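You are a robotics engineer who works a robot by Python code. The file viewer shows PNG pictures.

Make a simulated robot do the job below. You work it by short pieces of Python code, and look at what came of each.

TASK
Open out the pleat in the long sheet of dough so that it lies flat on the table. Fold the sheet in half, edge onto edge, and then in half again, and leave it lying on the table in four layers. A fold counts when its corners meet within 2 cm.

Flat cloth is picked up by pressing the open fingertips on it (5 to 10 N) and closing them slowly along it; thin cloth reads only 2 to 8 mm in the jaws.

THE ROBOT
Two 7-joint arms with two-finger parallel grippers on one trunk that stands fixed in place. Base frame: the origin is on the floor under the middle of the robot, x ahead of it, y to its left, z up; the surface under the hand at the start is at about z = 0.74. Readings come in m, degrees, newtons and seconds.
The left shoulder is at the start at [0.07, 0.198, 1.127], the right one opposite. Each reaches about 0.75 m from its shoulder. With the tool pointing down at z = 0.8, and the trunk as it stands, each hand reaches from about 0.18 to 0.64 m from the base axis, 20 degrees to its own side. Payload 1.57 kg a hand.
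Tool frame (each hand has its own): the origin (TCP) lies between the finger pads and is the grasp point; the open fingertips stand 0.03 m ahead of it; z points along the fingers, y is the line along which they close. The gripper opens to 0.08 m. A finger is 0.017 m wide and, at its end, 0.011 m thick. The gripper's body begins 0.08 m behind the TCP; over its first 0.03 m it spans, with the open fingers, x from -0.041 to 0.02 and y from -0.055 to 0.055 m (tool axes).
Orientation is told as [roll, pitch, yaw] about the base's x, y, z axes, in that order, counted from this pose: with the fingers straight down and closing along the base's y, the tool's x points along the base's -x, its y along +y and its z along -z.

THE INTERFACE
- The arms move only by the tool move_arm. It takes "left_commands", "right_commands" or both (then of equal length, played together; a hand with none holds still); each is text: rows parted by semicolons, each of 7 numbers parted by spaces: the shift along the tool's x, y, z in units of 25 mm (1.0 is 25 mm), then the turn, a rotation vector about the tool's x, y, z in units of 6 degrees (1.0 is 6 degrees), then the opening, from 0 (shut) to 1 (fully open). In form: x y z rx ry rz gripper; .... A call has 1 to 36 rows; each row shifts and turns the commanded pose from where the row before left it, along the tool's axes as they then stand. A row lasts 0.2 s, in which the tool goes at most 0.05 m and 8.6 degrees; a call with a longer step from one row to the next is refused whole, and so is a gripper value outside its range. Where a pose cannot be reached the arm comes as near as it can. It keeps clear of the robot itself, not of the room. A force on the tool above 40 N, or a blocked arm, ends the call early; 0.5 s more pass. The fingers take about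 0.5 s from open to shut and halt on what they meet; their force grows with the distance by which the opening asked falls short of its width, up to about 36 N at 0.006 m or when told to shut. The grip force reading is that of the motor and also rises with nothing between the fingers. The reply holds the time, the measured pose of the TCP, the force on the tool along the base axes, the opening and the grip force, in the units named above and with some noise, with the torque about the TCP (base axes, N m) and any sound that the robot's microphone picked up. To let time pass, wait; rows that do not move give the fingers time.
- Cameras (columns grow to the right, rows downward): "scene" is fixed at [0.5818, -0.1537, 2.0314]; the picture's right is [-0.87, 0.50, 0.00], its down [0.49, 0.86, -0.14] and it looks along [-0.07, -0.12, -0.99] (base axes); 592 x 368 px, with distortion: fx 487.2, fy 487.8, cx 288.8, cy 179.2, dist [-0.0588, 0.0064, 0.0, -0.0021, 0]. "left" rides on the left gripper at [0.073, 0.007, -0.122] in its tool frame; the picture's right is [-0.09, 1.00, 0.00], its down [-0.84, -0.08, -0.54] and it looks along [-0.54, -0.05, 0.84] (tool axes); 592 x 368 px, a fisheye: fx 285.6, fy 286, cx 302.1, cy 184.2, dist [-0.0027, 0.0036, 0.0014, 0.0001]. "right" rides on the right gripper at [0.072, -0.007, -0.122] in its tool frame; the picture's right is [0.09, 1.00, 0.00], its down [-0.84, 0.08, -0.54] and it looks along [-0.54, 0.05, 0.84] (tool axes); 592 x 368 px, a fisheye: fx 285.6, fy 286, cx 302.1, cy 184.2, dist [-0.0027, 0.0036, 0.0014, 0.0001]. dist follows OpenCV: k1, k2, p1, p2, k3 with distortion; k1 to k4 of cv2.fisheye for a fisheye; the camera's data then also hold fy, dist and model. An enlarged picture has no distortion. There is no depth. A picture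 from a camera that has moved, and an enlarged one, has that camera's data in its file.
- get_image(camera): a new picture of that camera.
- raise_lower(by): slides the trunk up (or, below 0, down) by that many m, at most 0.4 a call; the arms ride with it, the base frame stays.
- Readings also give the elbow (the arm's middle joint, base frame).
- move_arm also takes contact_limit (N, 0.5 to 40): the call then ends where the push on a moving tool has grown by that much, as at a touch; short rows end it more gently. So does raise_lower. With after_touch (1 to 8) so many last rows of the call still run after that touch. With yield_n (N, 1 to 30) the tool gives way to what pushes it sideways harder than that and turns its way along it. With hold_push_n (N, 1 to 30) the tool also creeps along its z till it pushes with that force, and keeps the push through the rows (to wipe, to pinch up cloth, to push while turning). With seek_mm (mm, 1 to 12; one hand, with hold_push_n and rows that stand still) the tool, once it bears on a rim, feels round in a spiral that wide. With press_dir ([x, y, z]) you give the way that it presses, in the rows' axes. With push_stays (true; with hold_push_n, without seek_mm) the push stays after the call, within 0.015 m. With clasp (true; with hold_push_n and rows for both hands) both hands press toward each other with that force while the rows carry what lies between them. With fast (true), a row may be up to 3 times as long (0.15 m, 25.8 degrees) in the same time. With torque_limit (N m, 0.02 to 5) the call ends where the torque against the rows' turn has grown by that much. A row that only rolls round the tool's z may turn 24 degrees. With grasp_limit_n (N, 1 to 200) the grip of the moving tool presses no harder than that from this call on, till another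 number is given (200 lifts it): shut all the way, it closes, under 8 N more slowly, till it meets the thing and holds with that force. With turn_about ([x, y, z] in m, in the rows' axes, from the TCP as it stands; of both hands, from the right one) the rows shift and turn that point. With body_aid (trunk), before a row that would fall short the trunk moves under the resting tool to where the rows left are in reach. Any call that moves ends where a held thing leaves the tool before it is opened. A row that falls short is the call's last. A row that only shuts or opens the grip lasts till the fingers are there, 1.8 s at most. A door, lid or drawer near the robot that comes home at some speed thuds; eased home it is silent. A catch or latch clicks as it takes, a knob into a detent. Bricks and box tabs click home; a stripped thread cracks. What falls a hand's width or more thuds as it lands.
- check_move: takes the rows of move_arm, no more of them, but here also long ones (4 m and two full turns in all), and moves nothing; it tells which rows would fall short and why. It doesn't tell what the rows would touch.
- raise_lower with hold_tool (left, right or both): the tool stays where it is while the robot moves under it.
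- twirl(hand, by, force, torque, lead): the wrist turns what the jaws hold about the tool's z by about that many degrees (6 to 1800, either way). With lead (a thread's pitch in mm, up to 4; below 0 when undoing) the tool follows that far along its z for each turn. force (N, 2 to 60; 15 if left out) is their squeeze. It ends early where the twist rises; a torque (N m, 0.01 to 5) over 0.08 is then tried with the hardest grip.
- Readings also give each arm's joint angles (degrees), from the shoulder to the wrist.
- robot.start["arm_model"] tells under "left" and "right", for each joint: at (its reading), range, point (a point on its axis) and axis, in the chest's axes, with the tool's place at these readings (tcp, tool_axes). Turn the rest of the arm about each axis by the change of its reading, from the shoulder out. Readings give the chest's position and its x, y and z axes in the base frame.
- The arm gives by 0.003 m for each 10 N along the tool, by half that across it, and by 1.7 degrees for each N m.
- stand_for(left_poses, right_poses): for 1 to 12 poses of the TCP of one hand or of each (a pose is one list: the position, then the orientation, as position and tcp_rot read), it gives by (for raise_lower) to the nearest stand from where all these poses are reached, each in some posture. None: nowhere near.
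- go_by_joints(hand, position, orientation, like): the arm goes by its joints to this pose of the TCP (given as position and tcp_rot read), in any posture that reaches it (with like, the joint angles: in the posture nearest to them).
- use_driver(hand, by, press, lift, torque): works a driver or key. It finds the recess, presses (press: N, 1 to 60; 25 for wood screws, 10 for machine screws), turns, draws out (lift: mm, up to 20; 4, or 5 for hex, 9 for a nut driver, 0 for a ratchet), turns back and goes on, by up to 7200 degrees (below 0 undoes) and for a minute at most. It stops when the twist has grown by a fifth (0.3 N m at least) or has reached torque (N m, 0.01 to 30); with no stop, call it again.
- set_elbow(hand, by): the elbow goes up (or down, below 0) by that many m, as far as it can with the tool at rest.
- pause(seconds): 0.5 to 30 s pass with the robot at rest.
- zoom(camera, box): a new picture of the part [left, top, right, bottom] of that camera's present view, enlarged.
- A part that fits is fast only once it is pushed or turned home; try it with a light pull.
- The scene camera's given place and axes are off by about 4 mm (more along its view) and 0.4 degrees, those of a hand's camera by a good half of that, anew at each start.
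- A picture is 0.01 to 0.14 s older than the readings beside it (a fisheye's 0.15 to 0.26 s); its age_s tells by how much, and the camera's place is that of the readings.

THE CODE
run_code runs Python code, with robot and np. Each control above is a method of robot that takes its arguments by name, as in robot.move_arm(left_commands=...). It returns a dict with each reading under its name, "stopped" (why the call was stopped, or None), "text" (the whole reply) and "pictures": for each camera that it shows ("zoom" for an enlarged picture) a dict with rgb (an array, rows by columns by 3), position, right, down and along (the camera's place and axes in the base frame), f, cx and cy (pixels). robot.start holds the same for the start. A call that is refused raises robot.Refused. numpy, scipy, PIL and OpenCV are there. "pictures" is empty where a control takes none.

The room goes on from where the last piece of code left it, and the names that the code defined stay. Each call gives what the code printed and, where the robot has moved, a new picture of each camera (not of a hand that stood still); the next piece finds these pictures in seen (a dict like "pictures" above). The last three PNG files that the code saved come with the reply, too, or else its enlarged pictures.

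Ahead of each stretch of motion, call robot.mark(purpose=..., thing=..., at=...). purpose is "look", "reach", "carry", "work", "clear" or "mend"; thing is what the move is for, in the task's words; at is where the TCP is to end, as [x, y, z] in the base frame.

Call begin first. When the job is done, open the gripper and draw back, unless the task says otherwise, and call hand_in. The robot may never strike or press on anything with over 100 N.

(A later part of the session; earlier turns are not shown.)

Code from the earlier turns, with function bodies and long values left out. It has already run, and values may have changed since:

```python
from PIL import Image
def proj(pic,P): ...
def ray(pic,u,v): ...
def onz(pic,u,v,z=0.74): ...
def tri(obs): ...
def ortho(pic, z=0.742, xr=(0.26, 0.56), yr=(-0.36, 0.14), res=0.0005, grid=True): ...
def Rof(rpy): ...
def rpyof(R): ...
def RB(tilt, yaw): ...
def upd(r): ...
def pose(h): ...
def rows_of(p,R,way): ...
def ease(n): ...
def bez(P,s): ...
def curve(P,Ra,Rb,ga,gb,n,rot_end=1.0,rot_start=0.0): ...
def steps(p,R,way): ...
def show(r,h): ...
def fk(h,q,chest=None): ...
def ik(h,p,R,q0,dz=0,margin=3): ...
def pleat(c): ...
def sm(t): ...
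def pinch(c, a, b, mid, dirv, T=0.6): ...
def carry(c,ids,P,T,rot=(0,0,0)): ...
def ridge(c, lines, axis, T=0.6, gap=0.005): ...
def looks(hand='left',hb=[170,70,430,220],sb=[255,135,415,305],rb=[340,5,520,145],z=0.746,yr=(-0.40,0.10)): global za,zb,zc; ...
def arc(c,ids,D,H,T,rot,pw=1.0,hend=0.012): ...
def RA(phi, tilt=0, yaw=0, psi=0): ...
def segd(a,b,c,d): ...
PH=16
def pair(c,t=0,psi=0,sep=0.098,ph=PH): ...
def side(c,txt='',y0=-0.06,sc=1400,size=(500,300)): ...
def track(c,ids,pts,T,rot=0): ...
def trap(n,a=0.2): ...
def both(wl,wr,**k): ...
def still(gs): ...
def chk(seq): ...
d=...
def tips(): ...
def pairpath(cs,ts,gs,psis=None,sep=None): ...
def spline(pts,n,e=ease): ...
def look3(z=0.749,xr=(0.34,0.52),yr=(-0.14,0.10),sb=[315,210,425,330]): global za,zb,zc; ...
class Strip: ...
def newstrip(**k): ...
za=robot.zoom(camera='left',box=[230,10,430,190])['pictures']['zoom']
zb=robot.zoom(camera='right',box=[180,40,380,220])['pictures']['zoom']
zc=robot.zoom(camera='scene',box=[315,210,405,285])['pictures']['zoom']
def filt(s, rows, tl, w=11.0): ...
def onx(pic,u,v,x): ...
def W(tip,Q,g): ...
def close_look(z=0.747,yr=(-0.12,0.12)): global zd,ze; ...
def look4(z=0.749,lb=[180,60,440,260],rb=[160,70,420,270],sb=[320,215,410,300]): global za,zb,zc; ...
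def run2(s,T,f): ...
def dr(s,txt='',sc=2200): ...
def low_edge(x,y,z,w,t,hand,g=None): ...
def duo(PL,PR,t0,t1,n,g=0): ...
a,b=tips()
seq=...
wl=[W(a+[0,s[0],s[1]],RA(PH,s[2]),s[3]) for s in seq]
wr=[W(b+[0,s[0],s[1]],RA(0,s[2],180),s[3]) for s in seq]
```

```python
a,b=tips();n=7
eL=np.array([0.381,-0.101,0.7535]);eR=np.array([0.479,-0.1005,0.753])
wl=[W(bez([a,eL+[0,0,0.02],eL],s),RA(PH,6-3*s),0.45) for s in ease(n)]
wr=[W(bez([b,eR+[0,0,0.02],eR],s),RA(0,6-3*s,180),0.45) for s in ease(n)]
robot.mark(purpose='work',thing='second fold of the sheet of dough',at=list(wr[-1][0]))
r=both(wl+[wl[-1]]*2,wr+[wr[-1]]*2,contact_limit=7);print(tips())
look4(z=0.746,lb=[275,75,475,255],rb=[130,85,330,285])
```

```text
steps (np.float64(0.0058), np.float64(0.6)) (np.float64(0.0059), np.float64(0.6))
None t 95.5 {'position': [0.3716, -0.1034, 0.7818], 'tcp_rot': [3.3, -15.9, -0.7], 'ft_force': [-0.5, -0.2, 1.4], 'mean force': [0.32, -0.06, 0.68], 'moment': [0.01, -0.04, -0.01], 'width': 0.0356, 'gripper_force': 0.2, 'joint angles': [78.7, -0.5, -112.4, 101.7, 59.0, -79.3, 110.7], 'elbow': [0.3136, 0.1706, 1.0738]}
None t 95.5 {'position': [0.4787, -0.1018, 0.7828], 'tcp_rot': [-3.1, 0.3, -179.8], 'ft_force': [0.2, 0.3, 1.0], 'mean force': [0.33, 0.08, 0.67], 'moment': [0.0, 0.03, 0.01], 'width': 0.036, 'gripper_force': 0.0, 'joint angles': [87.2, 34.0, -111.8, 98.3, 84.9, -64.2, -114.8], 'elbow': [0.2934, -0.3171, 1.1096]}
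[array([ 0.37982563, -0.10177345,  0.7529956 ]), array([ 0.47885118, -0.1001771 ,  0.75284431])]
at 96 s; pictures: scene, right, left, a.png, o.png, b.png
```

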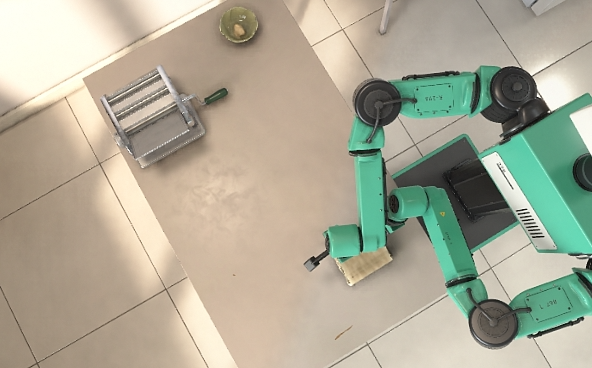

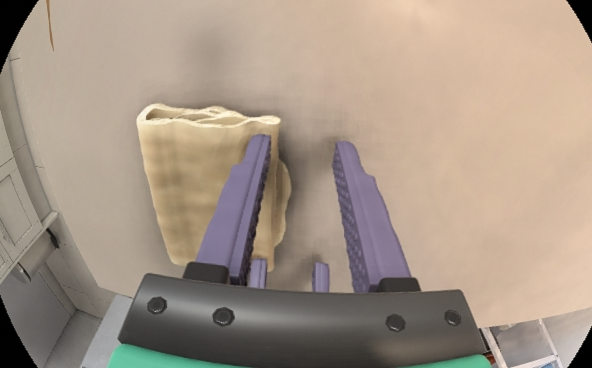

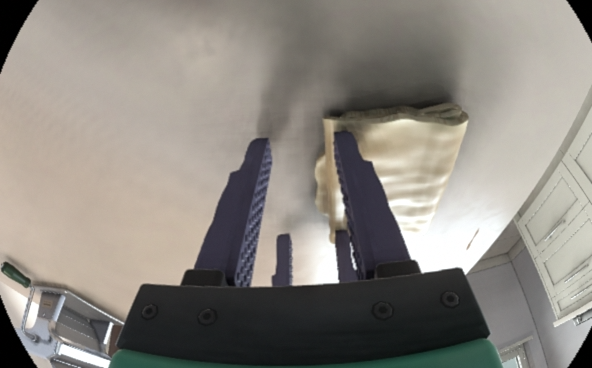

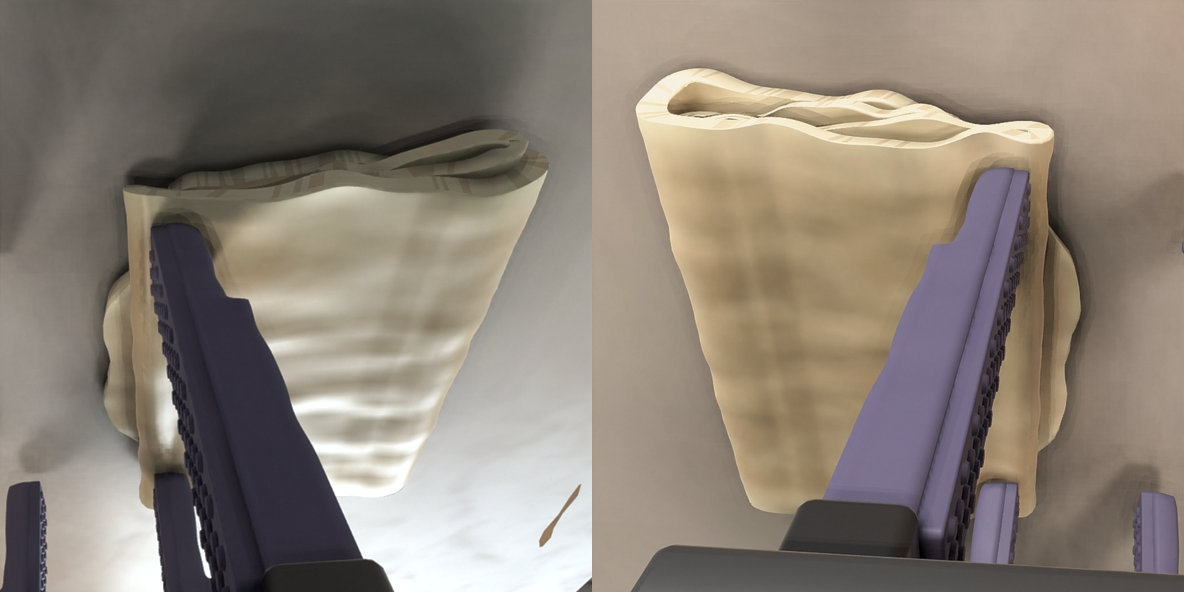

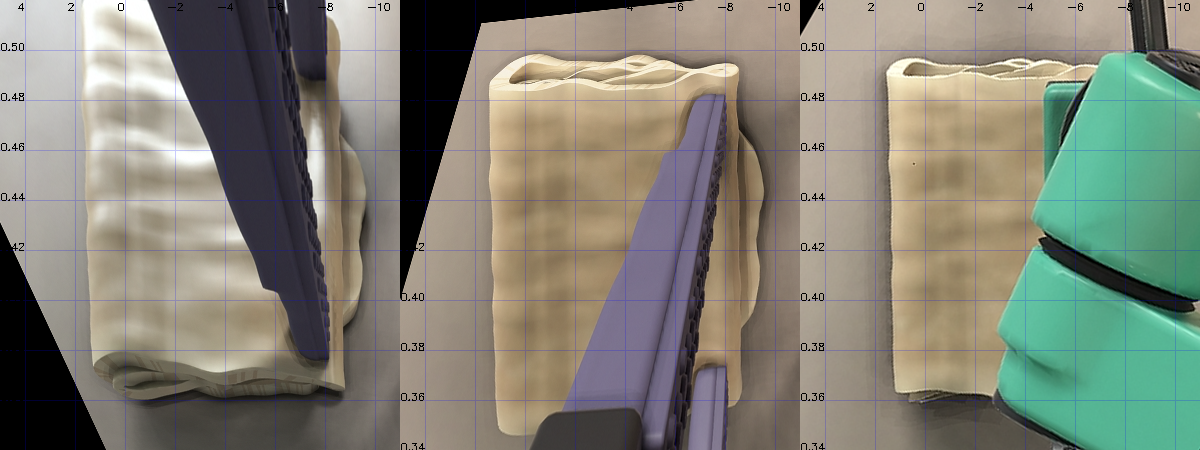

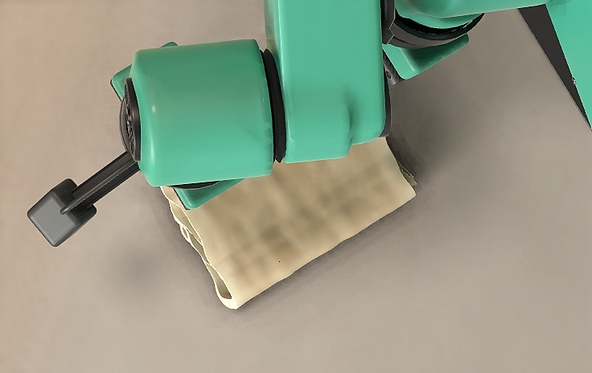

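```python
a,b=tips();n=6
wl=[W(a+np.array([0,-0.004,0.035])*s,RA(PH,3),0.45+0.0*s) for s in ease(n)]
wr=[W(b+np.array([0,-0.006,0.035])*s,RA(0,3,180),0.45+0.0*s) for s in ease(n)]
robot.mark(purpose='clear',thing='folded sheet of dough',at=list(wr[-1][0]))
r=both(wl,wr);print(tips())
look4(z=0.746,lb=[280,50,470,230],rb=[140,65,330,265])
```

```text
steps (np.float64(0.0078), np.float64(0.3)) (np.float64(0.0079), np.float64(0.4))
None t 97.1 {'position': [0.3705, -0.1063, 0.8171], 'tcp_rot': [2.7, -16.0, -0.6], 'ft_force': [0.7, -0.3, 0.5], 'moment': [0.01, 0.02, 0.01], 'width': 0.0356, 'gripper_force': 0.1, 'joint angles': [81.5, 0.7, -107.9, 105.2, 61.9, -82.9, 110.3], 'elbow': [0.3161, 0.1742, 1.0854]}
None t 97.1 {'position': [0.4784, -0.108, 0.8171], 'tcp_rot': [-2.6, 0.0, 179.8], 'ft_force': [0.5, 0.5, -0.1], 'moment': [0.0, -0.02, 0.02], 'width': 0.036, 'gripper_force': 0.1, 'joint angles': [90.7, 36.6, -109.4, 101.6, 87.7, -68.8, -114.8], 'elbow': [0.2874, -0.3268, 1.1214]}
[array([ 0.37877429, -0.10497338,  0.78829416]), array([ 0.47840475, -0.10663912,  0.78713088])]
at 97 s; pictures: scene, right, left, a.png, o.png, b.png
```

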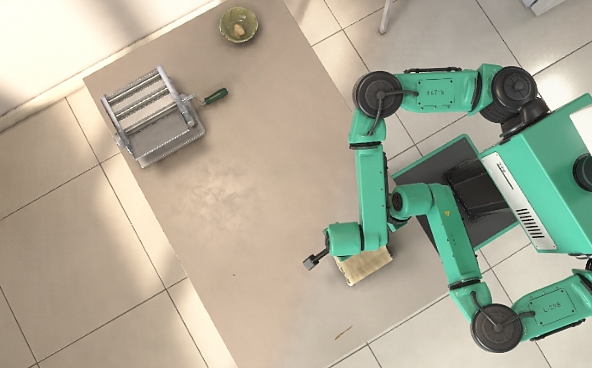

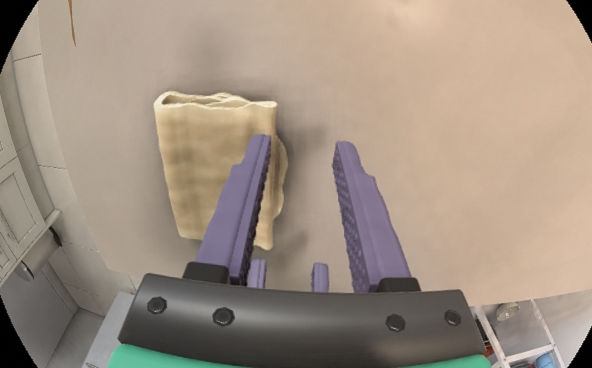

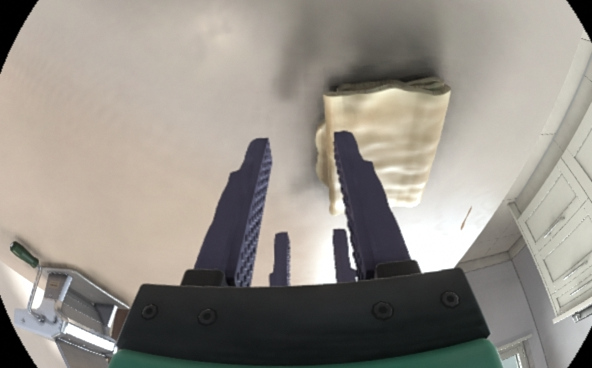

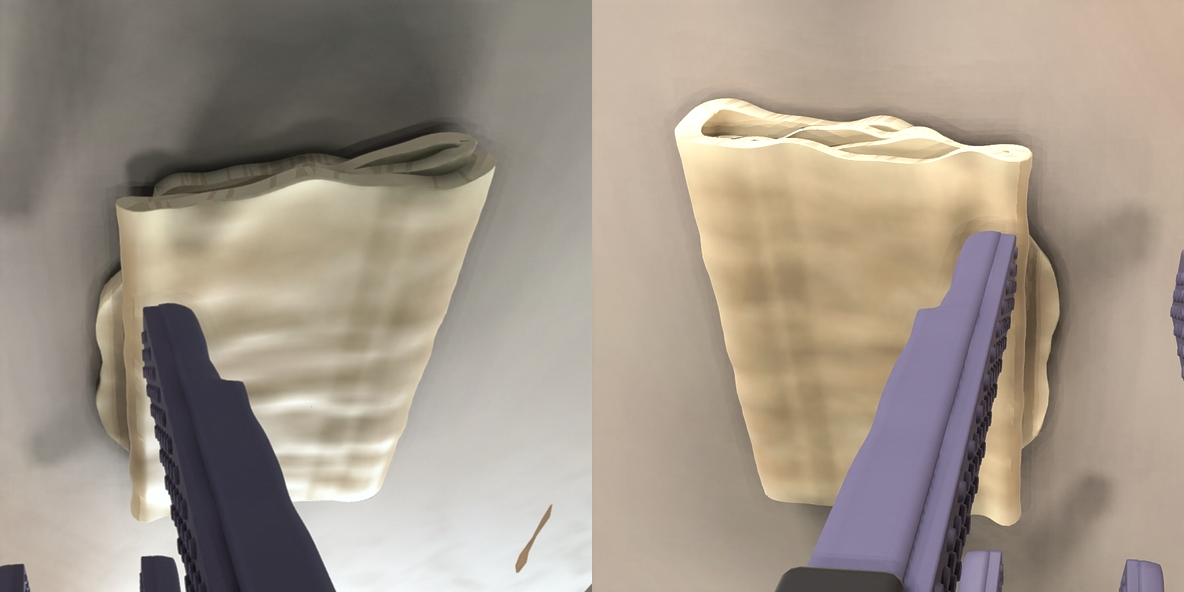

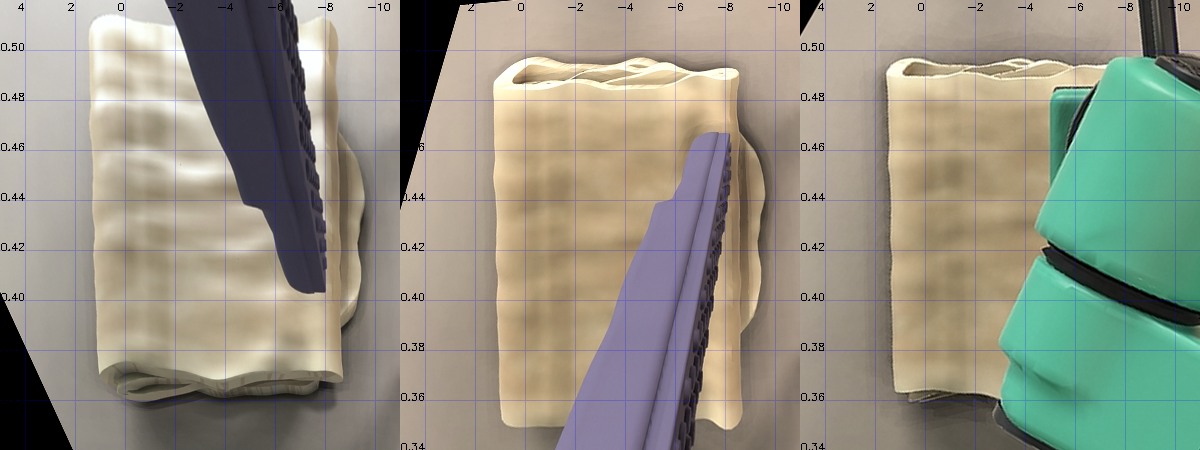

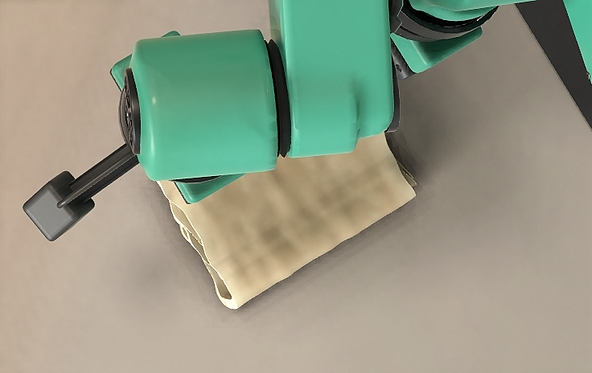

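```python
print('near crease top',tri([(za,132,211),(zb,1008-592,526)]))
print('far crease top',tri([(za,148,521),(zb,1017-592,162)]))
print('near fold top',tri([(za,480,178),(zb,775-592,501)]))
print('far fold top',tri([(za,370,499),(zb,690-592,141)]))
print('P near corner',onz(za,156,186,0.745))
print('tip',onz(za,97,400,0.746),onz(zb,1059-592,300,0.746))
zd=robot.zoom(camera='left',box=[310,60,460,120])['pictures']['zoom']
ze=robot.zoom(camera='right',box=[145,75,295,135])['pictures']['zoom']
```

```text
near crease top (array([ 0.36289057, -0.08430262,  0.75997935]), [array([1.2, 0. ]), array([0.7, 0. ])])
far crease top (array([ 0.4925624 , -0.08165325,  0.75969854]), [array([-4.2,  0.1]), array([-6.3, -0.3])])
near fold top (array([ 0.3642874 , -0.00219482,  0.76058382]), [array([-0.6,  0. ]), array([-0.5,  0.1])])
far fold top (array([4.89966131e-01, 1.26271203e-04, 7.62040785e-01]), [array([-2.2, -0.6]), array([-3.6,  0.3])])
P near corner [ 0.36583417 -0.07646693  0.745     ]
tip [ 0.43984816 -0.0951853   0.746     ] [ 0.44701118 -0.09555737  0.746     ]
at 97 s; pictures: 245_zoom.png, 246_zoom.png
```

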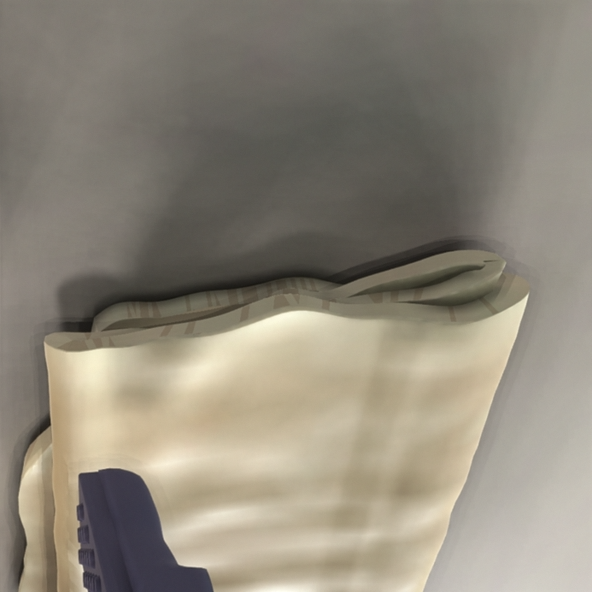

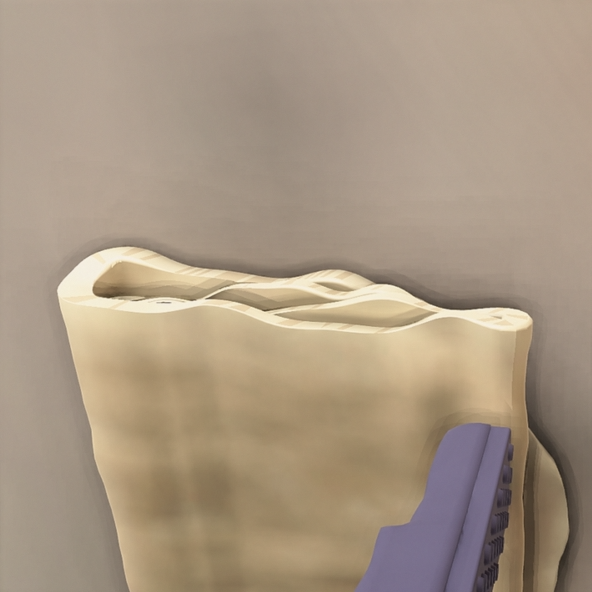

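```python
pl,Rl=pose('left');pr,Rq=pose('right');n=11
eL=np.array([0.36,0.10,0.96]);eR=np.array([0.46,-0.29,0.96])
wl=curve([pl,pl+[0,0.01,0.12],eL],Rl,Rl,0.45,1,n,0.7);wr=curve([pr,pr+[0,-0.02,0.11],eR],Rq,Rq,0.45,1,n,0.7)
robot.mark(purpose='clear',thing='folded sheet of dough',at=list(eR))
r=both(wl,wr)
zc=robot.zoom(camera='scene',box=[320,215,410,300])['pictures']['zoom']
Image.fromarray(zc['rgb']).save('b.png')
Image.fromarray(ortho(zc,z=0.75,xr=(0.34,0.52),yr=(-0.11,0.05),res=0.0003)).save('o.png')
d=np.abs(r['pictures']['scene']['rgb'].astype(int)-robot.start['pictures']['scene']['rgb'].astype(int)).sum(2) if 'scene' in r['pictures'] else None
if d is not None: Image.fromarray(np.clip(d,0,255).astype(np.uint8)).save('d.png')
```

```text
steps (np.float64(0.0346), np.float64(0.0)) (np.float64(0.0304), np.float64(0.0))
left hand would fall short: row 11 (row 11: joint 1, 4 at its end (1 is at the shoulder); short by 0.009 m and 0.0 degrees; another posture of the arm reaches the last pose; with body_aid the robot looks for a place from which the rows are in reach)
Traceback (most recent call last):
  File "code65", line 6, in <module>
    r=both(wl,wr)
  File "code25", line 10, in both
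    print(t); raise SystemError('not in reach')
              ^^^^^^^^^^^^^^^^^^^^^^^^^^^^^^^^^
SystemError: not in reach
at 97 s; pictures: scene
```

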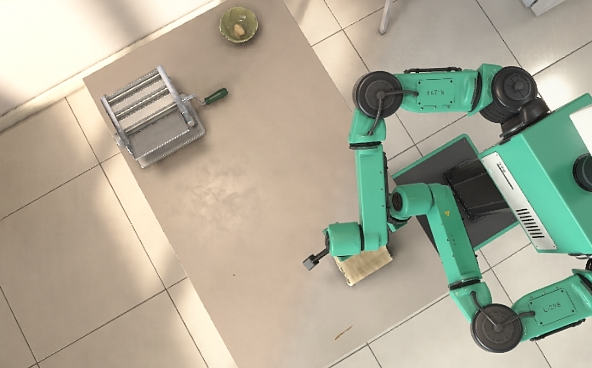

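```python
pl,Rl=pose('left');pr,Rq=pose('right');n=11
eL=np.array([0.41,0.12,0.94]);eR=np.array([0.47,-0.29,0.95])
wl=curve([pl,pl+[0,0.02,0.11],eL],Rl,Rl,0.45,1,n,0.7);wr=curve([pr,pr+[0,-0.03,0.11],eR],Rq,Rq,0.45,1,n,0.7)
robot.mark(purpose='clear',thing='folded sheet of dough',at=list(eR))
r=both(wl,wr)
zc=robot.zoom(camera='scene',box=[320,215,410,300])['pictures']['zoom']
Image.fromarray(zc['rgb']).save('b.png')
Image.fromarray(ortho(zc,z=0.75,xr=(0.34,0.52),yr=(-0.11,0.05),res=0.0003)).save('o.png')
```

```text
steps (np.float64(0.0367), np.float64(0.0)) (np.float64(0.0291), np.float64(0.0))
None t 99.7 {'position': [0.4122, 0.1211, 0.94], 'tcp_rot': [2.7, -15.8, -1.1], 'ft_force': [-0.1, -0.7, -0.2], 'moment': [-0.02, 0.0, -0.02], 'width': 0.0784, 'gripper_force': 0.1, 'joint angles': [95.9, 54.7, -95.2, 138.2, 75.8, -87.9, 83.4], 'elbow': [0.2371, 0.3861, 1.1403]}
None t 99.7 {'position': [0.4703, -0.2895, 0.9499], 'tcp_rot': [-2.8, 0.0, 180.0], 'ft_force': [-0.4, -0.4, 0.3], 'moment': [0.01, 0.01, 0.04], 'width': 0.0789, 'gripper_force': 0.0, 'joint angles': [108.0, 65.7, -104.1, 105.9, 99.8, -88.3, -140.6], 'elbow': [0.1887, -0.4173, 1.1588]}
at 100 s; pictures: scene, right, left, b.png, o.png
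```

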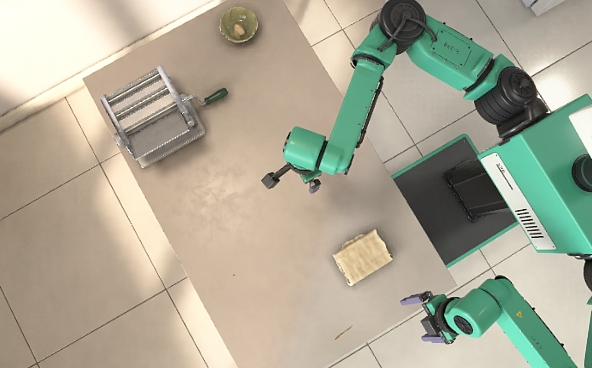

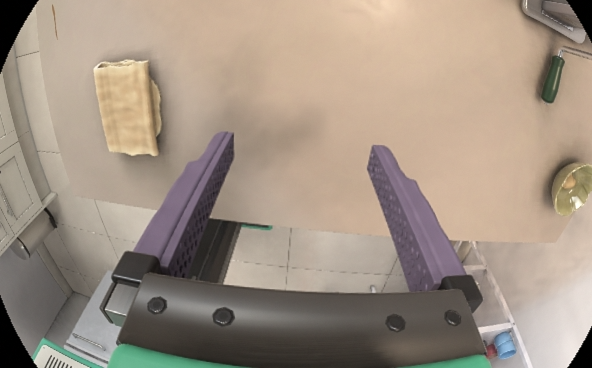

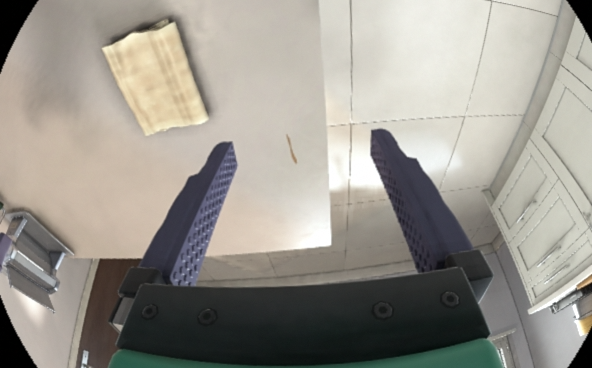

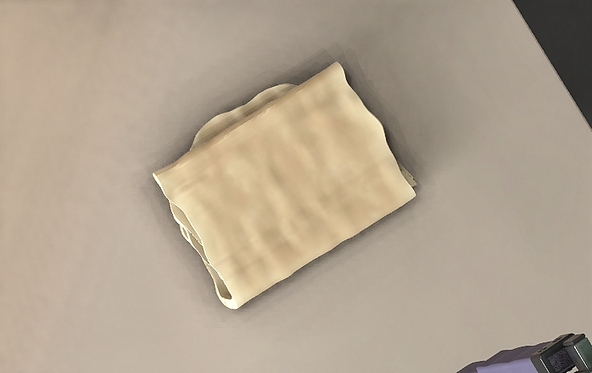

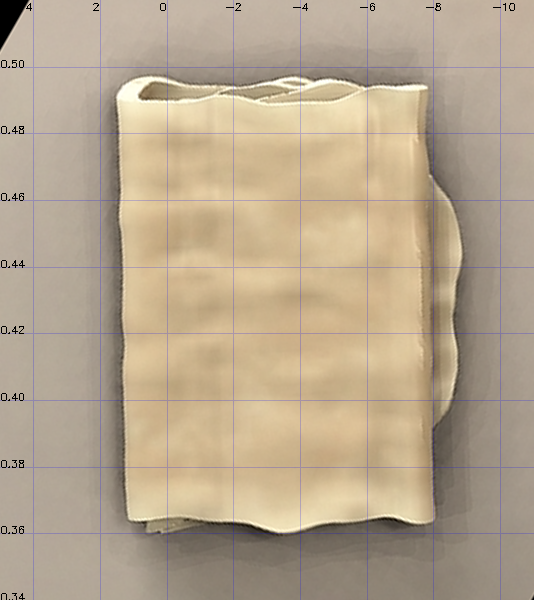

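Request:
hand_in()

```text
Handed in.
```

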